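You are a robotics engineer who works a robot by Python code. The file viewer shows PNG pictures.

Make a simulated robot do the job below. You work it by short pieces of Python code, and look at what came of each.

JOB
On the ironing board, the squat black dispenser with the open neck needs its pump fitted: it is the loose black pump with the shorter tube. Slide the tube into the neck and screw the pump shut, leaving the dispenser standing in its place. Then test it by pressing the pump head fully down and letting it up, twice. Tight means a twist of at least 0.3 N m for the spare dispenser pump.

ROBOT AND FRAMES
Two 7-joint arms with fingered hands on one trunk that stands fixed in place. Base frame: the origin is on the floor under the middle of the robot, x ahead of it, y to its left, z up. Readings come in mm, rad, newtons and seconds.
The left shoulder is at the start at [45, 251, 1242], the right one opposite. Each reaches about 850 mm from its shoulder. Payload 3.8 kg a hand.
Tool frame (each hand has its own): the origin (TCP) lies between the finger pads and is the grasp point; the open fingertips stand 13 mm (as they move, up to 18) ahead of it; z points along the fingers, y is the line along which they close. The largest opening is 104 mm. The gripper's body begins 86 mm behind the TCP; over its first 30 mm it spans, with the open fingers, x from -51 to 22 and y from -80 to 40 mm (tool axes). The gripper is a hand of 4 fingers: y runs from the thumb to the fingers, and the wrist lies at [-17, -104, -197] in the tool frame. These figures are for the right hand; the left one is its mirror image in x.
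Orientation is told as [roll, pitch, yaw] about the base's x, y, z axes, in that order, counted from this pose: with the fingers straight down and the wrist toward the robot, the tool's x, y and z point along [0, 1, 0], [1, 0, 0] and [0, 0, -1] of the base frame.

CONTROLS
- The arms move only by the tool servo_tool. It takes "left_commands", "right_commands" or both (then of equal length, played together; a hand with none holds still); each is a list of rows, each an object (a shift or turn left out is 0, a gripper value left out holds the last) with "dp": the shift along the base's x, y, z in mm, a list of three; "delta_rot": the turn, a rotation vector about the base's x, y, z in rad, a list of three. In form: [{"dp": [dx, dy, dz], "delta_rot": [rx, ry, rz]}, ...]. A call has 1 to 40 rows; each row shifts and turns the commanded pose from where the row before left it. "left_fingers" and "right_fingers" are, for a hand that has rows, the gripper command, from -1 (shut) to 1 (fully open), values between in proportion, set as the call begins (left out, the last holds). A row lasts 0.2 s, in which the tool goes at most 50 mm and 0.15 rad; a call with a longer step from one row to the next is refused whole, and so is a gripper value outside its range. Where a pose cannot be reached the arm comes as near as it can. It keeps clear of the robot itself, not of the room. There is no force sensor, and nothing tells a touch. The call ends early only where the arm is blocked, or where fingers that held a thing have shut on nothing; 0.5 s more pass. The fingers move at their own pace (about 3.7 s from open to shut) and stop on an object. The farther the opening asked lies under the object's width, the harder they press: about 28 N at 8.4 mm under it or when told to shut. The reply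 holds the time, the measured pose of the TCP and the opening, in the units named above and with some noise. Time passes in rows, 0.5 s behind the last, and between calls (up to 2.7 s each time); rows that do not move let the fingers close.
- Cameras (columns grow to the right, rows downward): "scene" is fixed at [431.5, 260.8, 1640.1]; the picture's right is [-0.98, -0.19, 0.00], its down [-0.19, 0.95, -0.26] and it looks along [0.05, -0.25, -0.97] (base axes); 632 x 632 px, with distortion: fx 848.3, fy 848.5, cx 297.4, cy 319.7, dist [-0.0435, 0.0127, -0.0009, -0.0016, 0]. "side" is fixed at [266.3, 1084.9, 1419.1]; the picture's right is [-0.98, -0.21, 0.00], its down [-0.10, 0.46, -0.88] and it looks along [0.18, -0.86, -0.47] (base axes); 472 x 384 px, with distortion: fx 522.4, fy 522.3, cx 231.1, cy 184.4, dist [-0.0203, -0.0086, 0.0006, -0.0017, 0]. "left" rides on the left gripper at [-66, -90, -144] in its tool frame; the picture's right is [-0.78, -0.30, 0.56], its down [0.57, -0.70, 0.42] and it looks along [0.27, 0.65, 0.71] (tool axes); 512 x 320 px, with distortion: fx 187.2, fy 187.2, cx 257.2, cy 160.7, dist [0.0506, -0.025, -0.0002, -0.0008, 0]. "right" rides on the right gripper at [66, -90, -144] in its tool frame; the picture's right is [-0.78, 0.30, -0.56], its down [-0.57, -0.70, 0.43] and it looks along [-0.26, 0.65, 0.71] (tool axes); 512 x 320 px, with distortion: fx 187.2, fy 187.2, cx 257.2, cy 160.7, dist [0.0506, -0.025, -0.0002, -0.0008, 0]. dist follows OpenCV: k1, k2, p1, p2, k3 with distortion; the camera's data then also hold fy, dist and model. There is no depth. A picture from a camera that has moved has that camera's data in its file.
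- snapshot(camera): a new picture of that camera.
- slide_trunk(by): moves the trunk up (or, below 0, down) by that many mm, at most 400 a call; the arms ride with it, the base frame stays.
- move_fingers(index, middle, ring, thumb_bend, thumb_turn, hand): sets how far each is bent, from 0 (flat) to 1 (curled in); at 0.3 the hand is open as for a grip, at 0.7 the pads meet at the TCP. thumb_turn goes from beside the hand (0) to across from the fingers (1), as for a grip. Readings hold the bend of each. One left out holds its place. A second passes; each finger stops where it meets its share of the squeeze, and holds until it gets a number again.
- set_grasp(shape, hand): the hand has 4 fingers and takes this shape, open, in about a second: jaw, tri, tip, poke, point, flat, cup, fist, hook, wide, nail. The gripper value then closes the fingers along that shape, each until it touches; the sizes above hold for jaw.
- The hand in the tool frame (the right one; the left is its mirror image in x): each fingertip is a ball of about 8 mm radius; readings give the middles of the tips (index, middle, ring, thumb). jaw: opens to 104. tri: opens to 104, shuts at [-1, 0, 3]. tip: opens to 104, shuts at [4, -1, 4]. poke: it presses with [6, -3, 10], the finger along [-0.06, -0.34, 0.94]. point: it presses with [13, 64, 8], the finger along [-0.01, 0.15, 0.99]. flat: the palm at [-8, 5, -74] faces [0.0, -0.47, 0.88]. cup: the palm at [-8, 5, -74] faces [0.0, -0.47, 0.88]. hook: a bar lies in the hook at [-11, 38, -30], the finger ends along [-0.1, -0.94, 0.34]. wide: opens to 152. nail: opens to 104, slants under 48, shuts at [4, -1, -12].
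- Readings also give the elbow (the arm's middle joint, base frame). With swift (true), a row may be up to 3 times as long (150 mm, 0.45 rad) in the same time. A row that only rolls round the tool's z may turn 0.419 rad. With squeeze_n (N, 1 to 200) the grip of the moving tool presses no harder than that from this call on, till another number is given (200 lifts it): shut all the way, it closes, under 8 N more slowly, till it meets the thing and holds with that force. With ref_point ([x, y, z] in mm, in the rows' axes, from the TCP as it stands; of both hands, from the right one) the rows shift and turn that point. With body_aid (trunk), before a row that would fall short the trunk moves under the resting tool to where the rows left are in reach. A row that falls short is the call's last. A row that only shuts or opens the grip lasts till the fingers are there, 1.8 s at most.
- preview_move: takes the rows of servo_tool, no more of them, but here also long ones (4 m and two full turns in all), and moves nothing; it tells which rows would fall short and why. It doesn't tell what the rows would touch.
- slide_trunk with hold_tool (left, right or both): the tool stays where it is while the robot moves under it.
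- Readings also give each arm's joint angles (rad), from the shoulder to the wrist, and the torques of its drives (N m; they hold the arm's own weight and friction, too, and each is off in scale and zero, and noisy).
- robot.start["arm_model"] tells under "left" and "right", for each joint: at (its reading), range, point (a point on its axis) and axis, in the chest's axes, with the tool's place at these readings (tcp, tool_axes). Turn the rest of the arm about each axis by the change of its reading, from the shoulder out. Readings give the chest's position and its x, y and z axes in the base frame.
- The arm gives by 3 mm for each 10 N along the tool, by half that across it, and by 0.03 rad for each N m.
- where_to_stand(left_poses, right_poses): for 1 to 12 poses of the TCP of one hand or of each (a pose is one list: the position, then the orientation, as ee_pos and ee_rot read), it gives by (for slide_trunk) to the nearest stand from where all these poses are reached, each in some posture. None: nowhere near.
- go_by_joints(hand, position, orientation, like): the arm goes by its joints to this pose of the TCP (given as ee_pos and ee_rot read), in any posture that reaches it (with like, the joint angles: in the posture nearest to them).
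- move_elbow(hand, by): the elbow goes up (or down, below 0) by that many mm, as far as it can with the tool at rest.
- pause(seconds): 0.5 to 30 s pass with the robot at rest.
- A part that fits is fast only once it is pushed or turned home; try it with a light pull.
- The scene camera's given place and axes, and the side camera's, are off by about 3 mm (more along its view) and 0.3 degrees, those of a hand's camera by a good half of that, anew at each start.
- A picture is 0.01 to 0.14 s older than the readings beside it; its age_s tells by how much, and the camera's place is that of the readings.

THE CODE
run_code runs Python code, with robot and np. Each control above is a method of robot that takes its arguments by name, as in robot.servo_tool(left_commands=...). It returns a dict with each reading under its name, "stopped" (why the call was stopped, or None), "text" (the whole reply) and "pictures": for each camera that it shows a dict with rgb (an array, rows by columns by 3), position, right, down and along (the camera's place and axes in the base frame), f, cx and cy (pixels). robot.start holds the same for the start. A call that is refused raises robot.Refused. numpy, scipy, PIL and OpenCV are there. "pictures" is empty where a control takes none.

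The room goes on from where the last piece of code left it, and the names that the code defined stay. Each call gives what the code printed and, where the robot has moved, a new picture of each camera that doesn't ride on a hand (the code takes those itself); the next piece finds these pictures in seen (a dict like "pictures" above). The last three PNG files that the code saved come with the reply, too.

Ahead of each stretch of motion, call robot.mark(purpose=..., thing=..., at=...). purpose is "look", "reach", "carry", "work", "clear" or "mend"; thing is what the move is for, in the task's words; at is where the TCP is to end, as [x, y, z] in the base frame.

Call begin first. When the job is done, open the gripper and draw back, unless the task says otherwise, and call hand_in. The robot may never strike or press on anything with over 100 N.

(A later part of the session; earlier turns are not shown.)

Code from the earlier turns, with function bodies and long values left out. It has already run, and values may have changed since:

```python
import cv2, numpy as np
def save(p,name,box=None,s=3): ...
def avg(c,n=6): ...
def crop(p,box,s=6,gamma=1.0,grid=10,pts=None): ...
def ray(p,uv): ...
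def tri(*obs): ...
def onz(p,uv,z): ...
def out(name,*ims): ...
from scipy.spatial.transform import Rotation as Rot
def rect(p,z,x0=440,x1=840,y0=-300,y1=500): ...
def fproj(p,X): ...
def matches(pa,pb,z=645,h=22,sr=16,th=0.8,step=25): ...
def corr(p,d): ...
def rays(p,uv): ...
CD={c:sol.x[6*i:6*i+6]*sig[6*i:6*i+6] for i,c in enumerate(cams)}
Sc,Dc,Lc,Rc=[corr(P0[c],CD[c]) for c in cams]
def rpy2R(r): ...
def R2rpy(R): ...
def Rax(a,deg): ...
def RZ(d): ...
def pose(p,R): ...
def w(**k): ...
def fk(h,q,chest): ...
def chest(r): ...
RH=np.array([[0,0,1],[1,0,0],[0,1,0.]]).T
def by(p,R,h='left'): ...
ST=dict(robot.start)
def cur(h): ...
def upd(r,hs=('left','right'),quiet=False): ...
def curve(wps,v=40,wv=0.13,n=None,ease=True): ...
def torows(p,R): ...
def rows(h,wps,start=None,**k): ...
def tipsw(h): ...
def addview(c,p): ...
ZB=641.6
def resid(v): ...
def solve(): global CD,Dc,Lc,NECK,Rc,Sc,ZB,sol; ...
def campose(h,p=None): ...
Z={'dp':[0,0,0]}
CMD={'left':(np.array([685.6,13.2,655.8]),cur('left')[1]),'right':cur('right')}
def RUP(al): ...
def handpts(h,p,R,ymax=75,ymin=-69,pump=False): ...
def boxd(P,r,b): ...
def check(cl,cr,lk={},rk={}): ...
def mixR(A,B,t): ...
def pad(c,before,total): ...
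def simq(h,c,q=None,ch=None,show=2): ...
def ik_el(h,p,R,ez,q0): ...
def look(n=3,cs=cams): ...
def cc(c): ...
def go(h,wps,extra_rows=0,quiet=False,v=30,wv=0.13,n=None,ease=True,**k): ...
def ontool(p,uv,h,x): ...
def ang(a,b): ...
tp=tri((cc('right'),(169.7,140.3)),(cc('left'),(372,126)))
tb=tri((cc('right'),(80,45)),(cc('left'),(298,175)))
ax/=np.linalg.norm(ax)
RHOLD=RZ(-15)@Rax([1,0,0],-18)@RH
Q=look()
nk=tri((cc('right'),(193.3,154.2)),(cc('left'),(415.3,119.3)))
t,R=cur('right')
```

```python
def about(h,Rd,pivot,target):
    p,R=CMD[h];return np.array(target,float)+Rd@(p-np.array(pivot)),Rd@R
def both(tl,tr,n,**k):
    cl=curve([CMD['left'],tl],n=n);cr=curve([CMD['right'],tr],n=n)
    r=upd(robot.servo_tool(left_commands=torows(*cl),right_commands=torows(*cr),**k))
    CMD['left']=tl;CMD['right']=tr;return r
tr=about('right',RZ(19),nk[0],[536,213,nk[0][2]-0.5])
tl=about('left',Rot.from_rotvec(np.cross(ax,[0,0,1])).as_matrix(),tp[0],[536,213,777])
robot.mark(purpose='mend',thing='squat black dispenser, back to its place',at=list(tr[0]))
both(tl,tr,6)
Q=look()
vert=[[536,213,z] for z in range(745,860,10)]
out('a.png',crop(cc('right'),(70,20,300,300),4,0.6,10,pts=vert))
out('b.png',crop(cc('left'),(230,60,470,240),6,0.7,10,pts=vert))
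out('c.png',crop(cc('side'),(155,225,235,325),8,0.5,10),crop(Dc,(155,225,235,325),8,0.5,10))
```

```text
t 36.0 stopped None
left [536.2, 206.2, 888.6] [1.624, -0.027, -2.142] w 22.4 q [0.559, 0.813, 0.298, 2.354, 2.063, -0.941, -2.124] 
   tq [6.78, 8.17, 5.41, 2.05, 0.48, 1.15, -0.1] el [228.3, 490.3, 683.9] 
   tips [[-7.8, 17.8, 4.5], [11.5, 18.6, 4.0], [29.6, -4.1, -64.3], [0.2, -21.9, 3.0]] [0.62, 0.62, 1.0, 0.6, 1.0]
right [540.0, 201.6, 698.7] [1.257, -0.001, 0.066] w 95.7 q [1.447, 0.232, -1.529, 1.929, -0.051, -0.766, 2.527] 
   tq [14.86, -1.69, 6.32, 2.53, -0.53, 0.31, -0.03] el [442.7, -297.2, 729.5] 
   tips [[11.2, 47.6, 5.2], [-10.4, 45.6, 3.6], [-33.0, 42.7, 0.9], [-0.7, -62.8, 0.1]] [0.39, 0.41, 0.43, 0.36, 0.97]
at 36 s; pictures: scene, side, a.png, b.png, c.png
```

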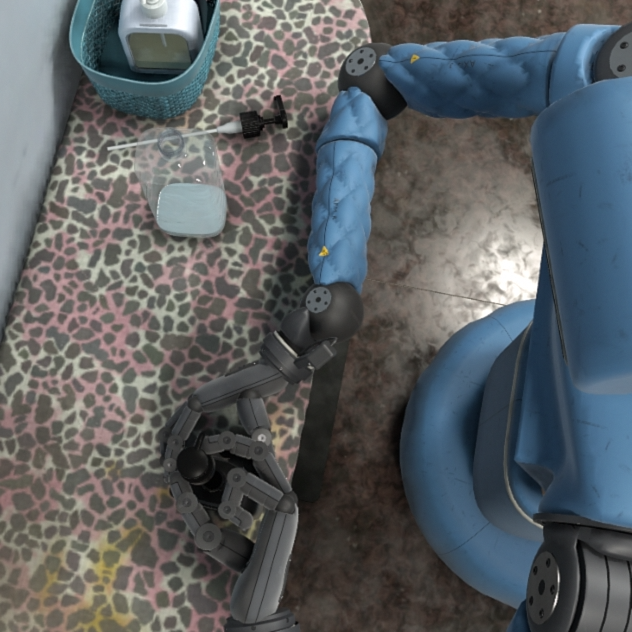

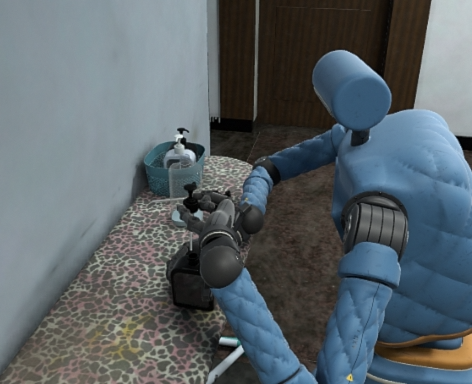

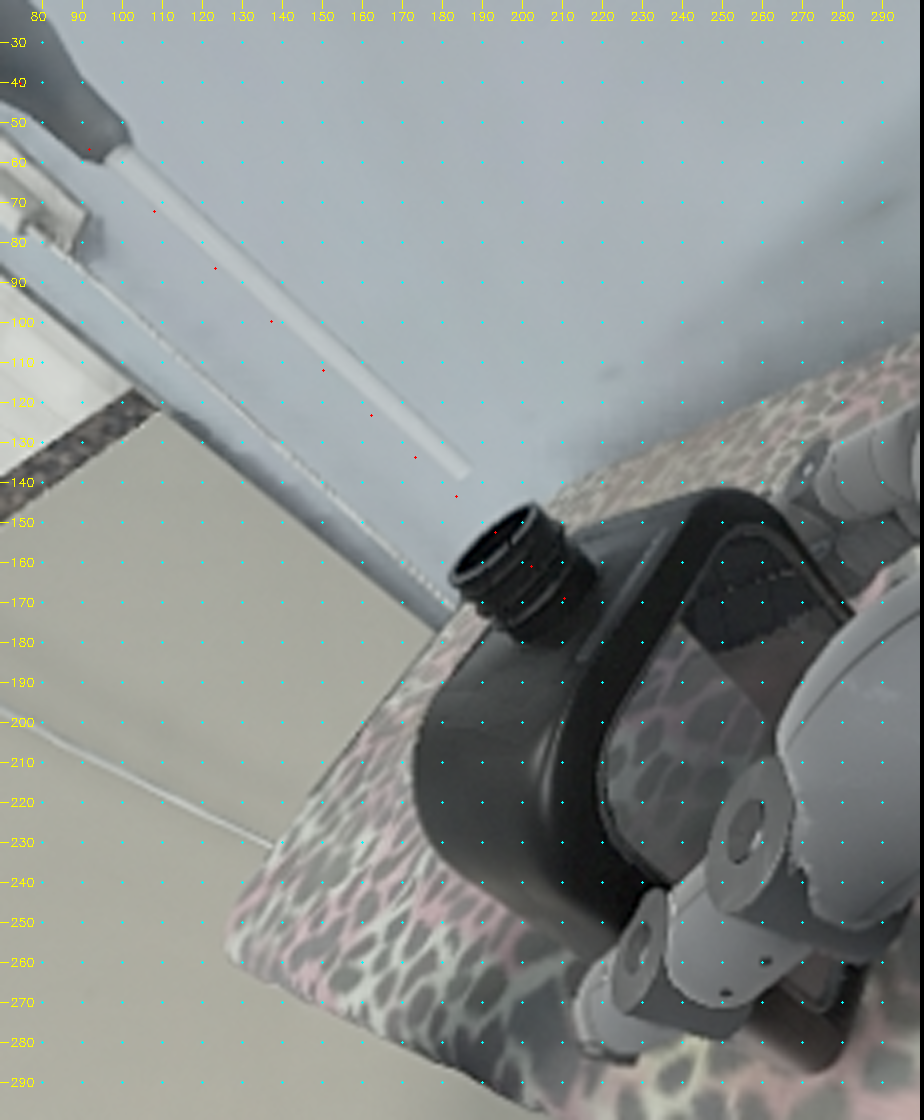

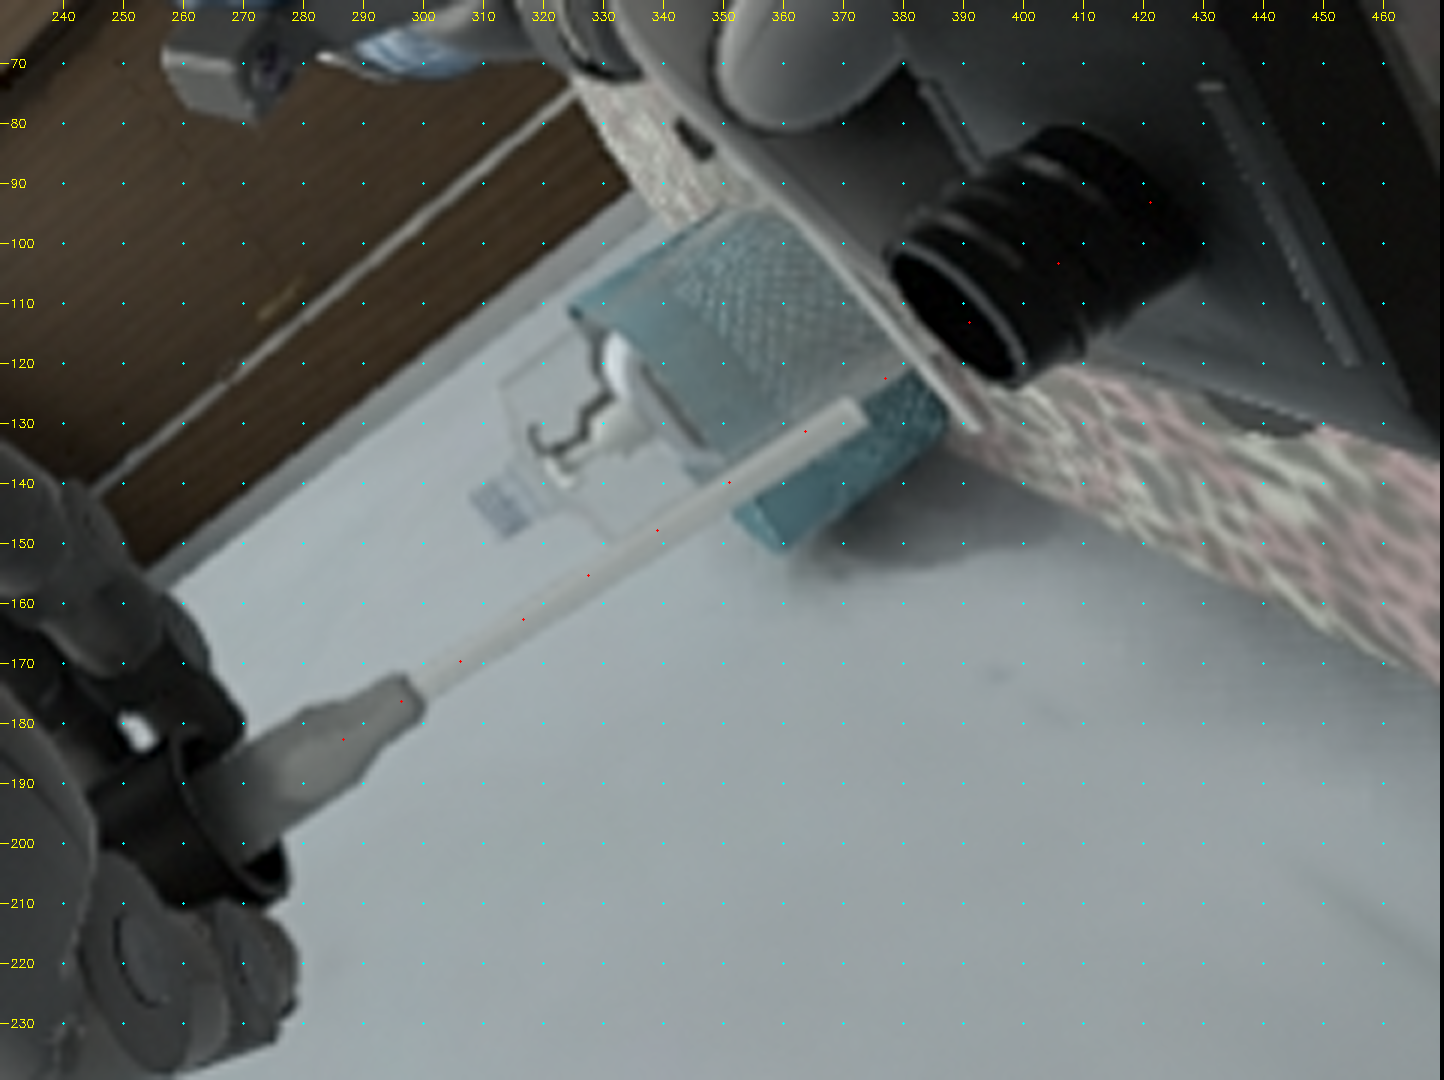

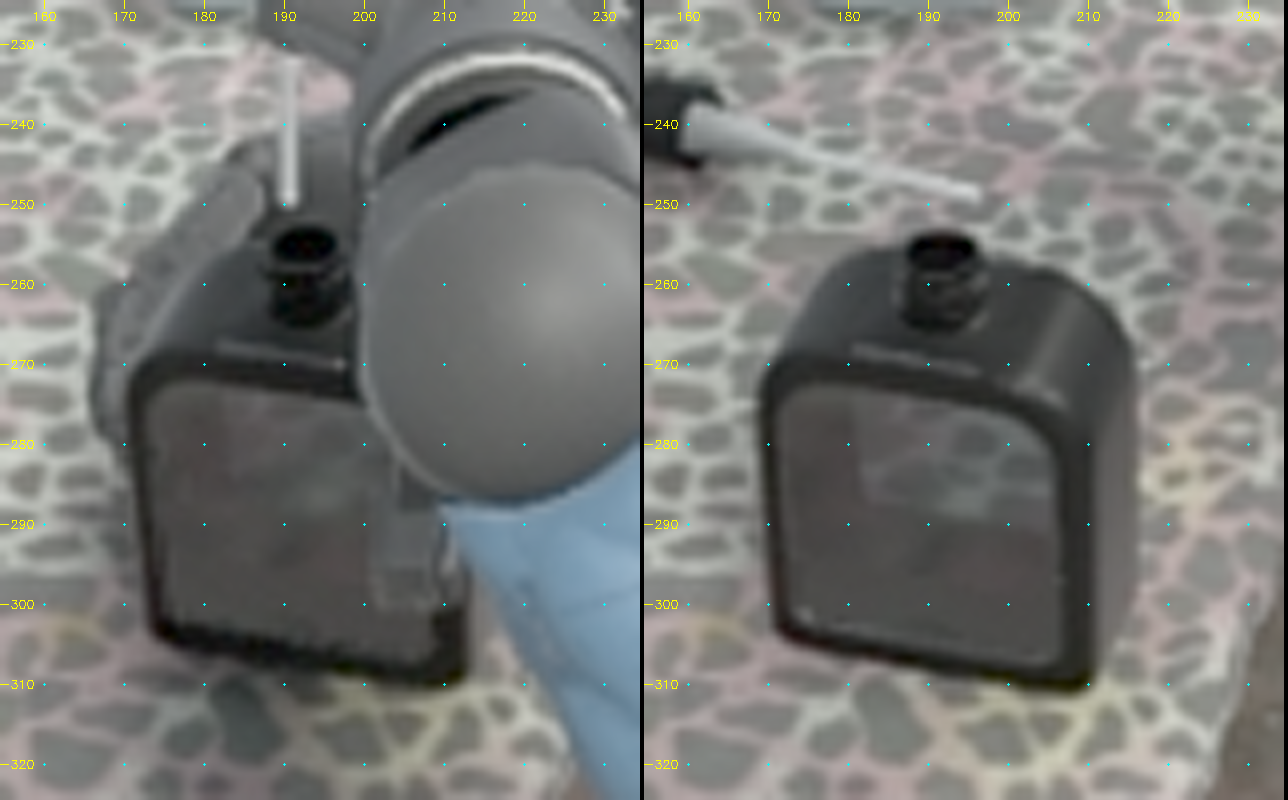

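```python
nk=tri((cc('right'),(192.8,155.2)),(cc('left'),(388.5,112.3)))
tp=tri((cc('right'),(185.7,137.7)),(cc('left'),(372.3,127.5)));tb=tri((cc('right'),(97.5,55.5)),(cc('left'),(298,175.5)))
print(nk,tp,tb);ax=tb[0]-tp[0];ax/=np.linalg.norm(ax);print(ax)
NK=nk[0].copy()
tr=about('right',Rax([0,1,0],-1),NK,NK+[0,0,-1])
tl=about('left',Rot.from_rotvec(np.cross(ax,[0,0,1])).as_matrix(),tb[0],NK+[0,0,-1])
robot.mark(purpose='carry',thing='pump tube into the neck',at=list(tl[0]))
assert np.linalg.norm((tp[0]-NK)[:2])<5.5
both(tl,tr,8)
Q=look()
vert=[[NK[0],NK[1],z] for z in range(745,860,10)]
out('a.png',crop(cc('right'),(70,20,260,200),6,0.6,10,pts=vert))
out('b.png',crop(cc('left'),(230,130,350,230),9,0.6,10,pts=vert))
```

```text
(array([534.1, 212.4, 765. ]), [0.9, 0.9]) (array([538.8, 209.3, 777.9]), [0.4, 0.4]) (array([537.6, 210.3, 843.9]), [0.2, 0.2])
[-0.018  0.015  1.   ]
Traceback (most recent call last):
  File "code29", line 9, in <module>
    assert np.linalg.norm((tp[0]-NK)[:2])<5.5
           ^^^^^^^^^^^^^^^^^^^^^^^^^^^^^^^^^^
AssertionError
at 36 s; pictures: none, as the robot has not moved
```

```python
Rd=Rot.from_rotvec(np.cross(ax,[0,0,1])).as_matrix()
t1=about('left',Rd,tp[0],NK+[0,0,6])
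c1=curve([CMD['left'],t1],n=2);c2=curve([t1,tl],n=7)
cr=pad(curve([CMD['right'],tr],n=2),0,9)
upd(robot.servo_tool(left_commands=torows(*c1)+torows(*c2),right_commands=torows(*cr)))
CMD['left']=tl;CMD['right']=tr
Q=look()
vert=[[NK[0],NK[1],z] for z in range(745,860,10)]
out('a.png',crop(cc('right'),(70,20,260,200),6,0.6,10,pts=vert))
out('b.png',crop(cc('left'),(230,130,350,230),9,0.6,10,pts=vert))
```

```text
t 38.3 stopped None
left [533.0, 209.5, 808.5] [1.598, -0.017, -2.141] w 23.3 q [0.351, 0.682, 0.305, 2.325, 2.033, -1.021, -2.36] 
   tq [5.92, 7.25, 5.29, 3.68, 0.66, 1.03, -0.08] el [181.8, 459.6, 648.8] 
   tips [[-7.8, 17.8, 4.5], [11.8, 18.0, 2.7], [29.6, -4.1, -64.3], [-1.2, -23.1, 3.2]] [0.62, 0.62, 1.0, 0.6, 1.0]
right [541.3, 202.4, 697.3] [1.257, -0.017, 0.068] w 95.7 q [1.454, 0.234, -1.543, 1.923, -0.079, -0.759, 2.546] 
   tq [14.01, -2.41, 6.64, 2.66, -0.55, 0.32, 0.04] el [447.3, -295.0, 737.2] 
   tips [[11.2, 47.6, 5.2], [-10.4, 45.6, 3.6], [-33.0, 42.7, 0.9], [-0.7, -62.8, 0.1]] [0.39, 0.41, 0.43, 0.36, 0.97]
at 38 s; pictures: scene, side, a.png, b.png
```

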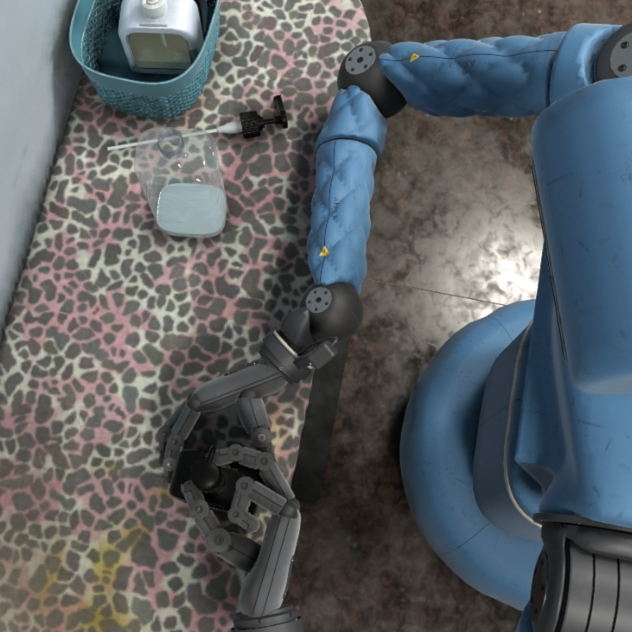

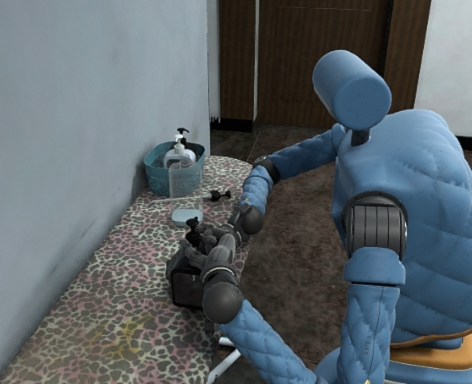

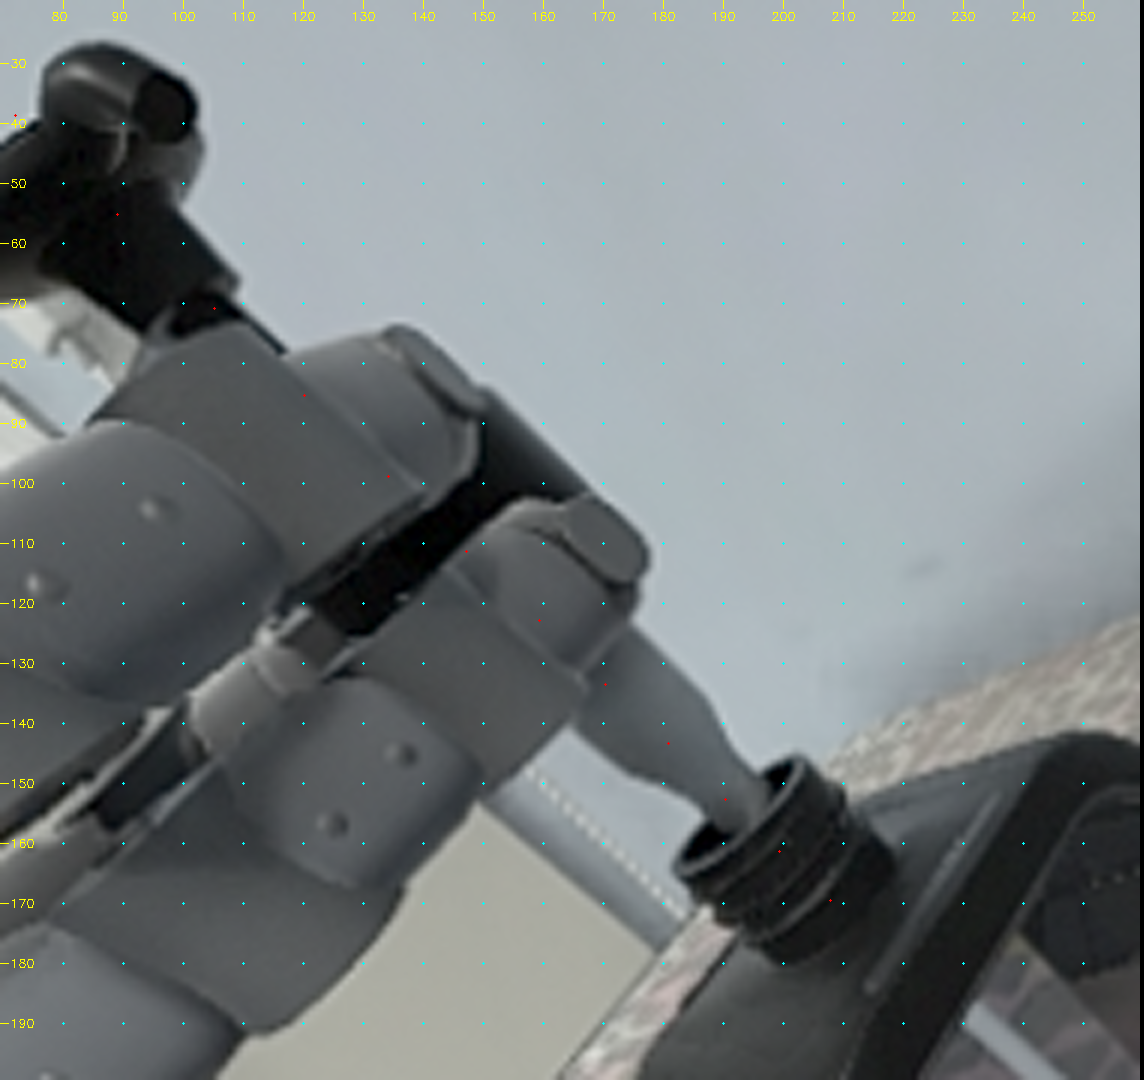

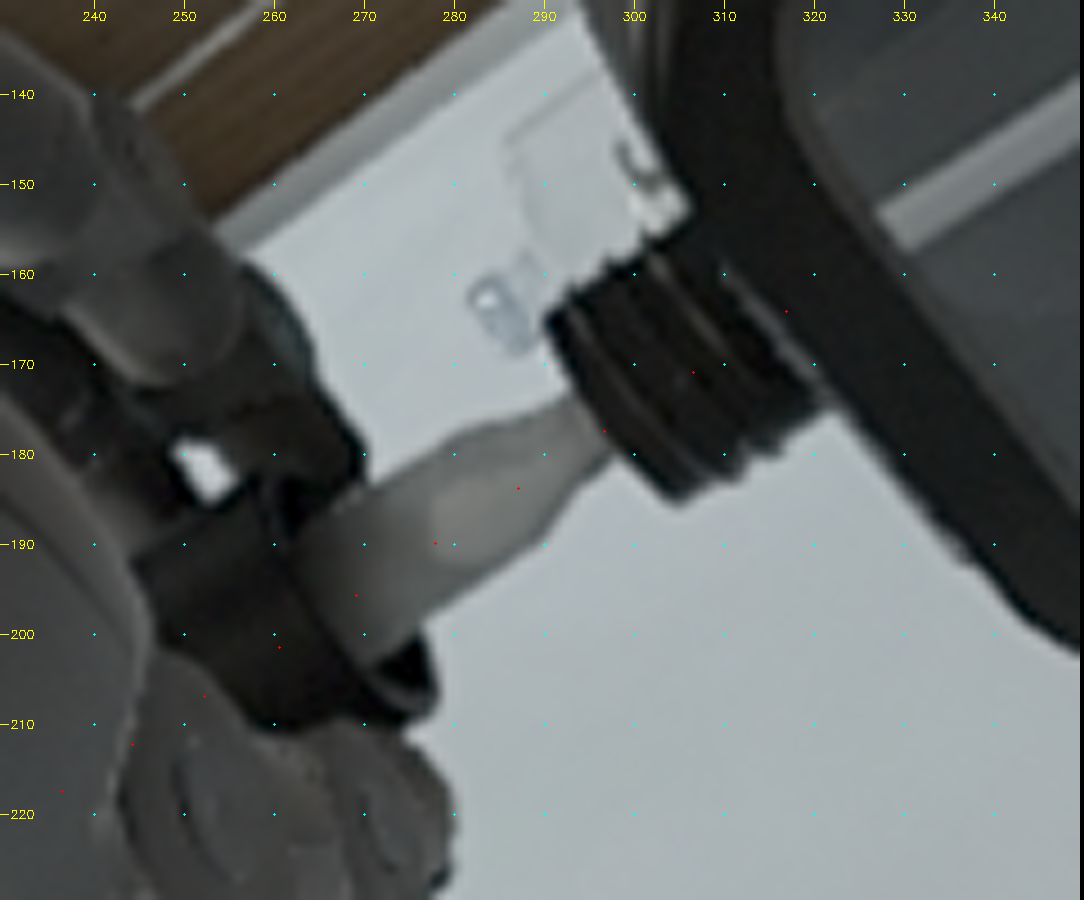

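```python
p,R=CMD['left']
robot.mark(purpose='carry',thing='pump collar onto the neck',at=list(p+[-0.6,0.2,-37]))
go('left',[(p+[-0.6,0.2,-8],R),(p+[-0.6,0.2,-37],R)],n=7)
Q=look()
out('a.png',crop(cc('right'),(100,60,260,220),6,0.6,10,pts=vert))
out('b.png',crop(cc('left'),(230,130,350,230),9,0.6,10,pts=vert))
out('c.png',crop(cc('left'),(200,60,450,260),4,0.6,0))
```

```text
t 40.0 stopped None
left [532.4, 208.9, 772.1] [1.6, -0.02, -2.14] w 23.3 q [0.279, 0.616, 0.295, 2.283, 2.025, -1.063, -2.482] 
   tq [5.26, 7.61, 5.05, 4.43, 0.77, 0.91, -0.05] el [162.6, 442.6, 637.2] 
   tips [[-7.8, 17.8, 4.5], [11.8, 18.0, 2.7], [29.6, -4.1, -64.3], [-0.4, -22.4, 3.3]] [0.62, 0.62, 1.0, 0.6, 1.0]
at 40 s; pictures: scene, side, a.png, b.png, c.png
```

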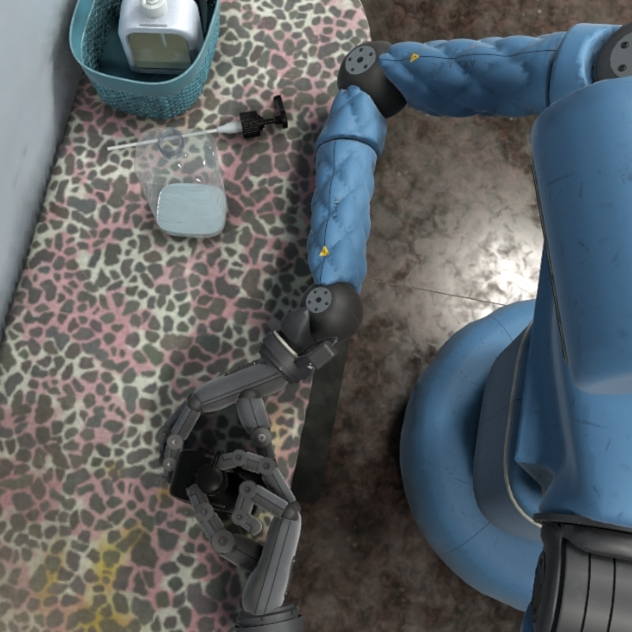

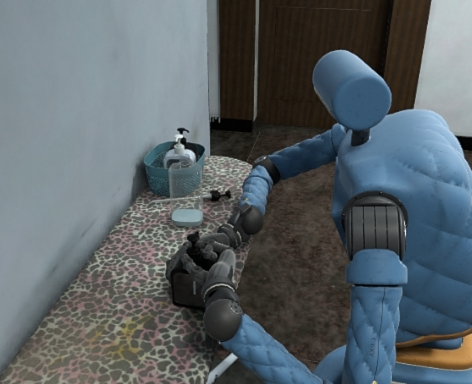

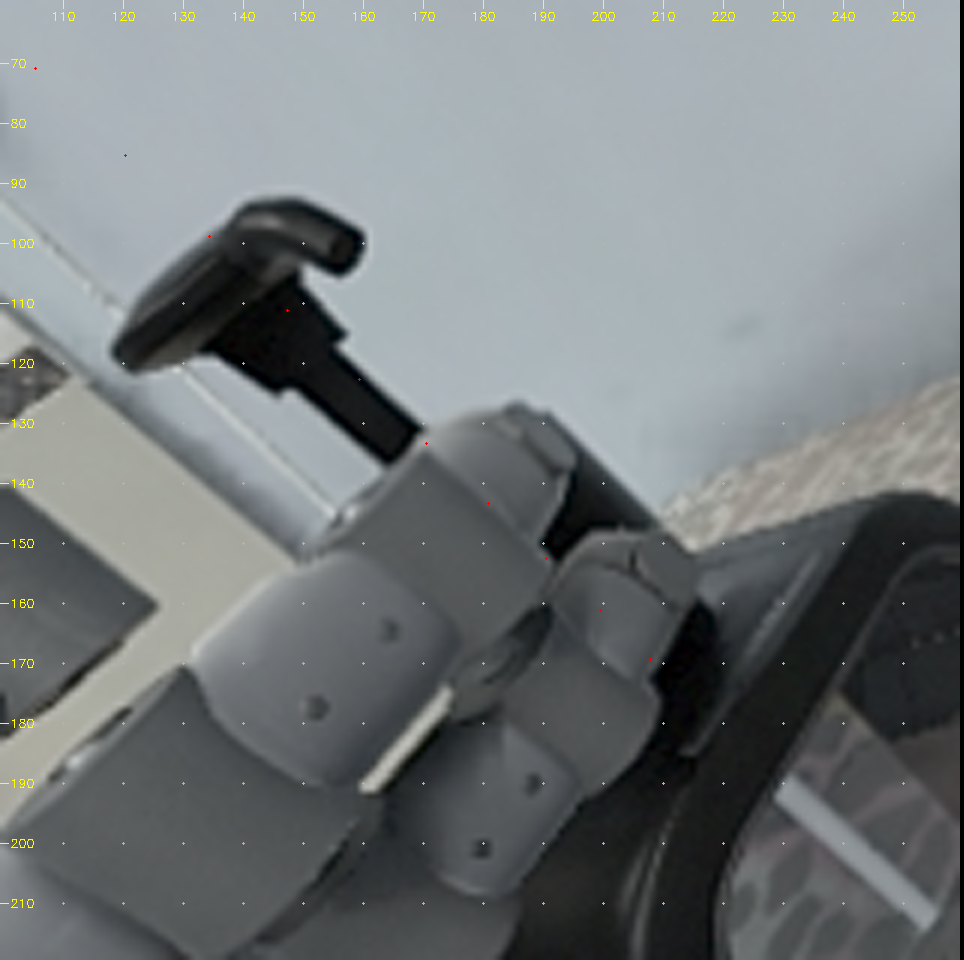

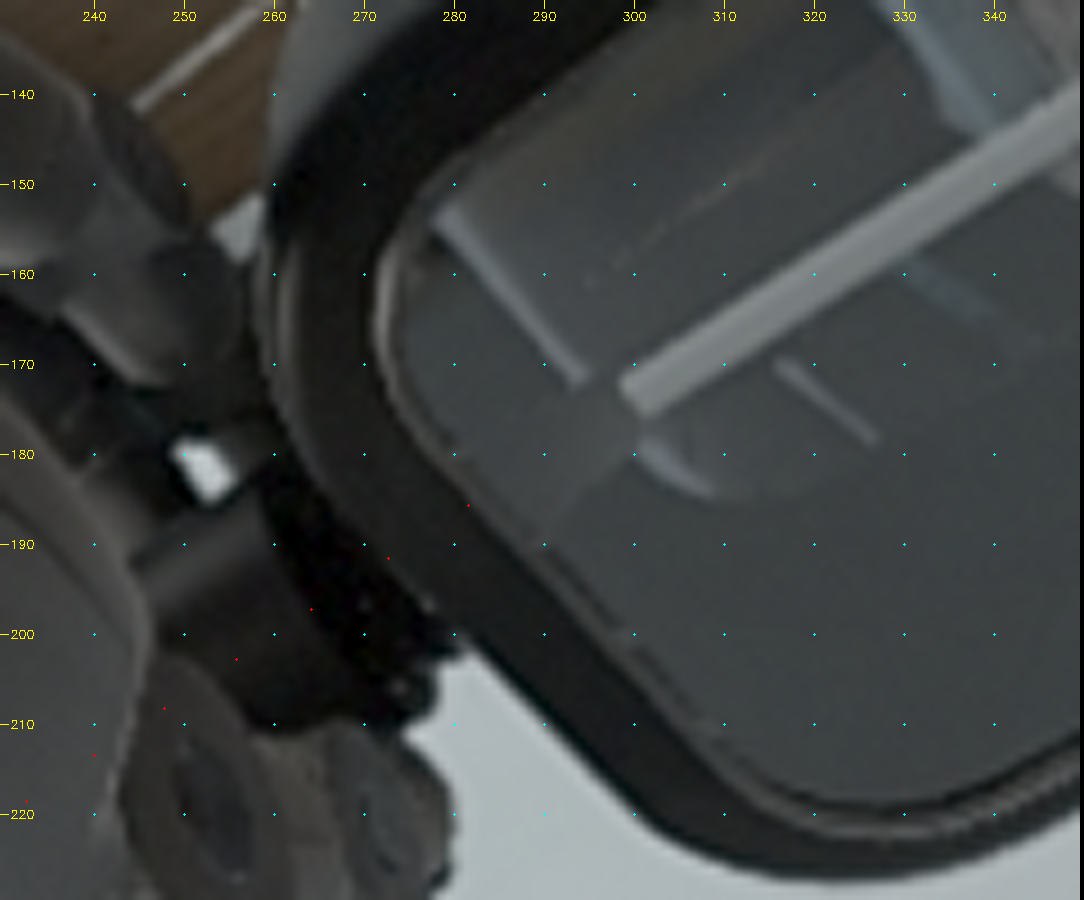

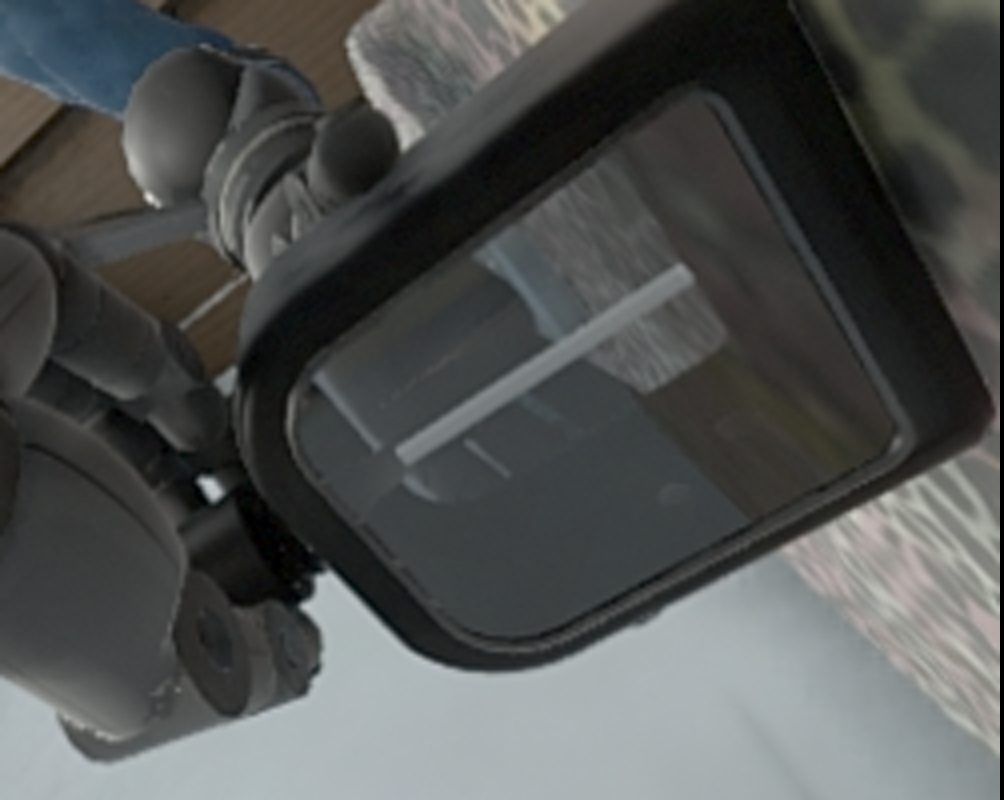

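```python
p,R=CMD['left']
Qa=Q
robot.mark(purpose='carry',thing='pump collar onto the neck',at=list(p+[0,0,-5]))
go('left',[(p+[0,0,-5],R)],n=2)
print(ST['right_ee_pos'],ST['right_joint torques'])
Q=look()
def rv(Q,s=5,box=(105,80,250,210),g=0.55): return crop(corr(Q['right'],CD['right']),box,s,g,10,pts=vert)
out('a.png',rv(Qa),rv(Q))
out('b.png',crop(Qa['left'],(230,150,320,230),8,0.5,10),crop(Q['left'],(230,150,320,230),8,0.5,10))
```

```text
t 40.8 stopped None
left [533.6, 209.2, 765.9] [1.599, -0.019, -2.14] w 23.3 q [0.271, 0.607, 0.29, 2.274, 2.021, -1.068, -2.501] 
   tq [4.67, 6.7, 4.94, 4.74, 0.79, 0.83, -0.1] el [158.4, 441.0, 634.1] 
   tips [[-7.8, 17.8, 4.5], [9.9, 18.6, 2.9], [29.6, -4.1, -64.3], [1.6, -22.2, 2.2]] [0.62, 0.62, 1.0, 0.6, 1.0]
[541.3, 202.4, 697.3] [14.75, -1.9, 6.75, 2.84, -0.56, 0.34, 0.1]
at 41 s; pictures: scene, side, a.png, b.png
```

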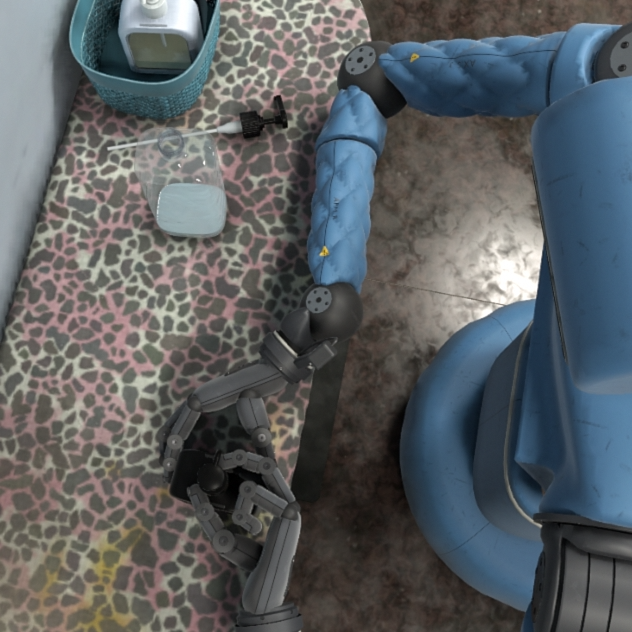

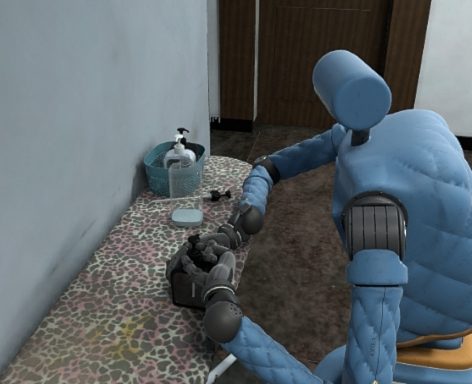

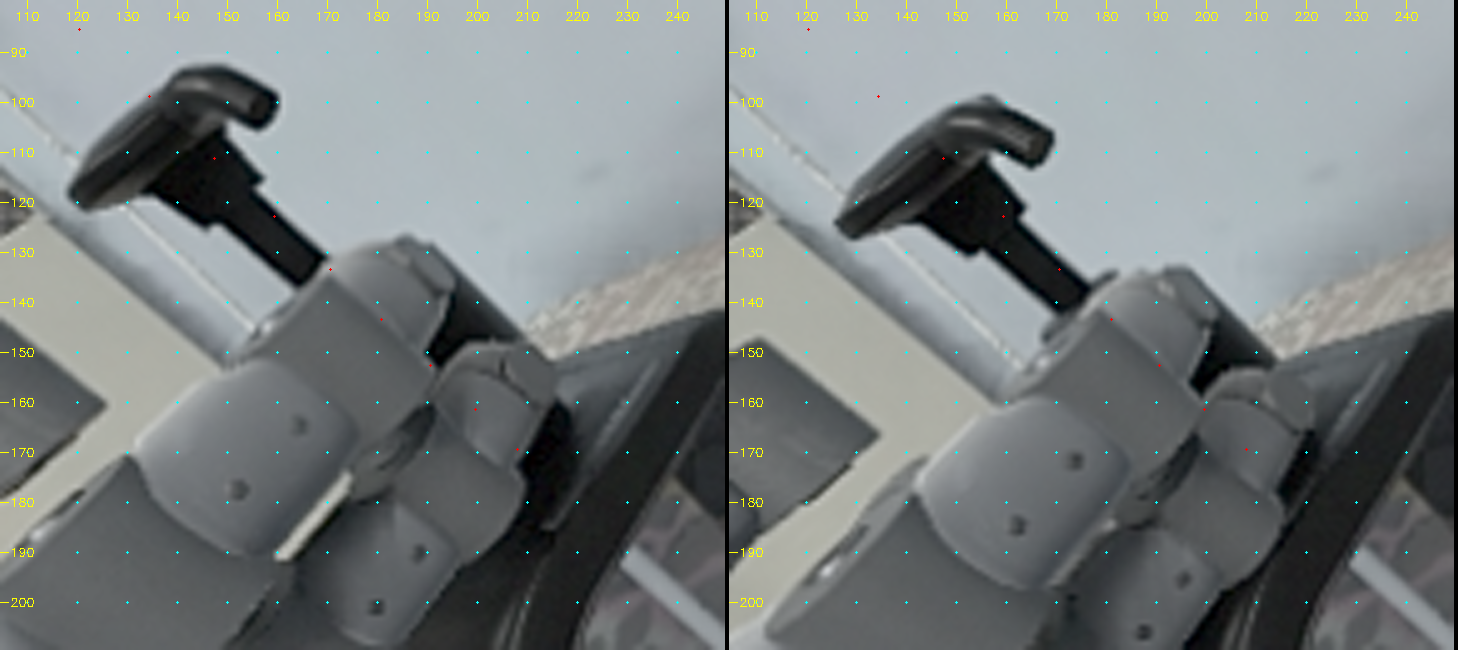

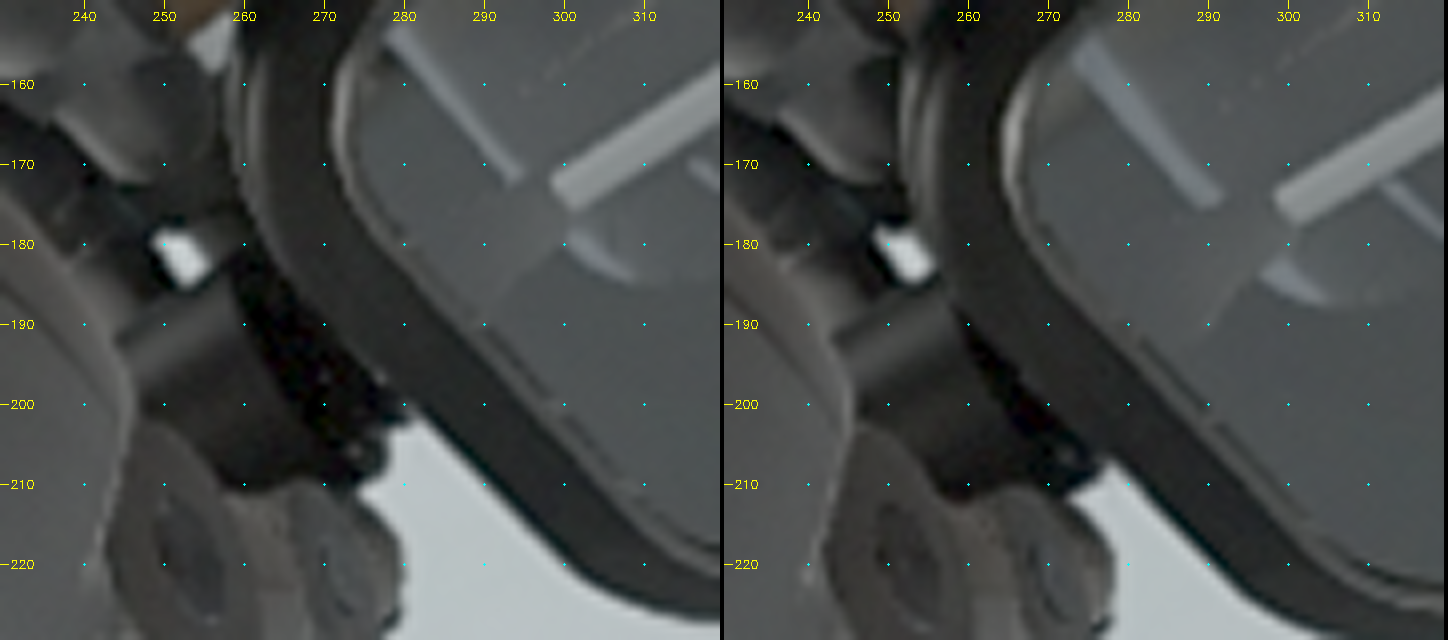

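```python
AX=np.array([534.1,212.4,0.])
HEAD=AX+[0,0,811]
def RT(yaw,roll=0): return rpy2R([np.radians(roll),0,np.radians(yaw)])
p,R=CMD['left']
wp=[(p-R[:,2]*10+[0,0,5],R)]
for yaw,roll,h in [(-112,55,(26,0,22)),(-80,20,(10,0,27)),(-30,0,(0,0,28)),(50,0,(0,0,28))]:
    wp.append((HEAD-RT(yaw,roll)@np.array(h),RT(yaw,roll)))
c=curve([CMD['left']]+wp,wv=0.14)
print(len(c[0]))
stroke=[{'delta_rot':[0,0,-np.radians(55)]}]*4
print(robot.preview_move(left_commands=torows(*c)+[{'dp':[0,0,-70]}]+stroke+[{'delta_rot':[0,0,np.radians(110)]}]*2)['text'])
simq('left',c,show=4)
for i in range(0,len(c[0]),2):
    Rm=c[1][i].as_matrix();print(i,c[0][i].round(),((HEAD-c[0][i])@Rm).round(),((HEAD+[-4,-24,-9]-c[0][i])@Rm).round())
```

```text
30
every row is in reach
left fingertips at the last pose, as now bent (base frame): [[552.0, 221.0, 764.0], [538.0, 234.0, 765.0], [509.0, 229.0, 832.0], [519.0, 196.0, 766.0]]
0 [ 0.28  0.61  0.28  2.26  2.03 -1.08 -2.51] el [164. 441. 635.] wr [424. 403. 778.] err 0.0
4 [ 0.27  1.01  0.41  2.45  1.9  -0.98 -1.79] el [175. 528. 731.] wr [394. 395. 884.] err 0.0
8 [ 0.45  1.87  0.16  2.44  2.16 -0.53 -1.25] el [198. 557. 995.] wr [410. 347. 972.] err 0.0
12 [ 0.29  2.29  0.33  2.3   2.44 -0.51 -0.82] el [ 227.  486. 1111.] wr [ 447.  302. 1024.] err 0.0
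16 [ 0.35  2.56  0.19  2.28  2.6  -0.34 -0.4 ] el [ 218.  422. 1166.] wr [ 450.  289. 1031.] err 0.0
20 [ 0.39  2.57  0.15  2.32  2.35 -0.28  0.44] el [ 207.  422. 1168.] wr [ 439.  293. 1031.] err 0.231
24 [ 0.22  2.57  0.55  2.34  1.69 -0.91  1.63] el [ 251.  413. 1164.] wr [ 429.  209. 1037.] err 0.034
28 [-0.05  2.57  0.85  2.23  1.76 -1.42  2.14] el [ 314.  407. 1141.] wr [ 451.  161. 1040.] err 0.054
29 [-0.1   2.57  0.9   2.21  1.77 -1.5   2.2 ] el [ 326.  406. 1134.] wr [ 456.  154. 1039.] err 0.045
0 [532. 208. 767.] [44. -4.  0.] [34. 18. 10.]
2 [514. 219. 783.] [31. -4. 17.] [22. 19. 26.]
4 [505. 224. 794.] [27. -2. 22.] [21. 21. 32.]
6 [504. 225. 805.] [25.  1. 22.] [20. 25. 31.]
8 [507. 219. 817.] [17.  2. 23.] [11. 26. 31.]
10 [512. 212. 828.] [11. -0. 26.] [ 2. 23. 32.]
12 [517. 209. 834.] [ 9.  1. 27.] [-3. 23. 33.]
14 [523. 210. 836.] [ 5.  2. 27.] [-12.  21.  33.]
16 [530. 211. 838.] [ 0.  1. 27.] [-20.  16.  35.]
18 [534. 212. 839.] [-0. -0. 28.] [-23.   9.  37.]
20 [534. 212. 839.] [ 0.  0. 28.] [-24.   3.  37.]
22 [534. 212. 839.] [ 0.  0. 28.] [-24.  -3.  37.]
24 [534. 212. 839.] [ 0.  0. 28.] [-22. -10.  37.]
26 [534. 212. 839.] [ 0.  0. 28.] [-19. -16.  37.]
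28 [534. 212. 839.] [ 0.  0. 28.] [-14. -20.  37.]
at 41 s; pictures: scene, side
```

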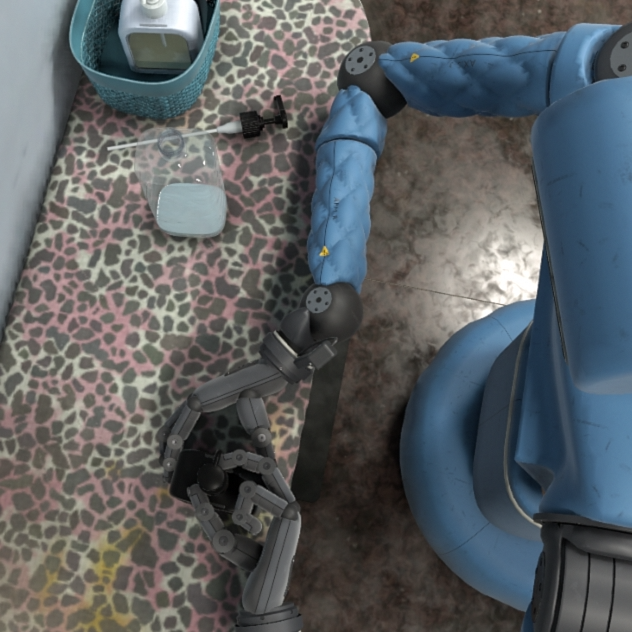

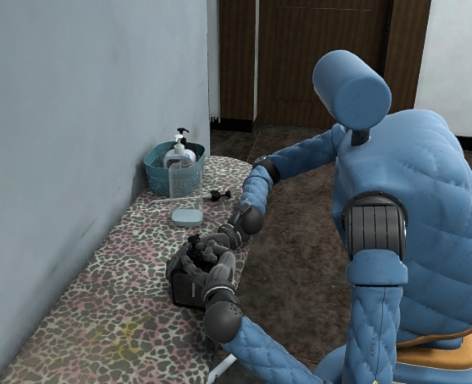

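```python
robot.mark(purpose='reach',thing='pump collar, from above',at=list(AX+[0,0,770]))
upd(robot.servo_tool(left_commands=[Z,Z]+torows(*c),left_fingers=0.28))
CMD['left']=(c[0][-1],c[1][-1].as_matrix())
Qa=Q;Q=look()
out('a.png',rv(Qa),rv(Q))
out('b.png',crop(cc('left'),(200,130,380,290),6,0.5,10,pts=vert))
```

```text
t 48.7 stopped None
left [535.2, 213.1, 837.2] [0.003, 0.007, 0.879] w 66.0 q [-0.162, 2.564, 0.993, 2.204, 1.752, -1.59, 2.22] 
   tq [10.75, 2.93, 5.81, -3.58, -0.58, -0.18, -0.11] el [338.3, 407.6, 1121.5] 
   tips [[-10.9, 41.0, 3.4], [11.3, 40.9, 4.1], [30.5, -6.5, -53.6], [0.0, -41.6, 2.5]] [0.44, 0.44, 0.95, 0.44, 0.99]
right [541.3, 202.1, 697.4] [1.257, -0.017, 0.068] w 95.7 q [1.456, 0.234, -1.543, 1.927, -0.077, -0.763, 2.546] 
   tq [14.07, -2.17, 7.01, 2.52, -0.67, 0.45, 0.09] el [445.9, -297.5, 735.8] 
   tips [[11.2, 47.6, 5.2], [-10.4, 45.6, 3.6], [-33.0, 42.7, 0.9], [-0.7, -62.8, 0.1]] [0.39, 0.41, 0.43, 0.36, 0.97]
at 49 s; pictures: scene, side, a.png, b.png
```

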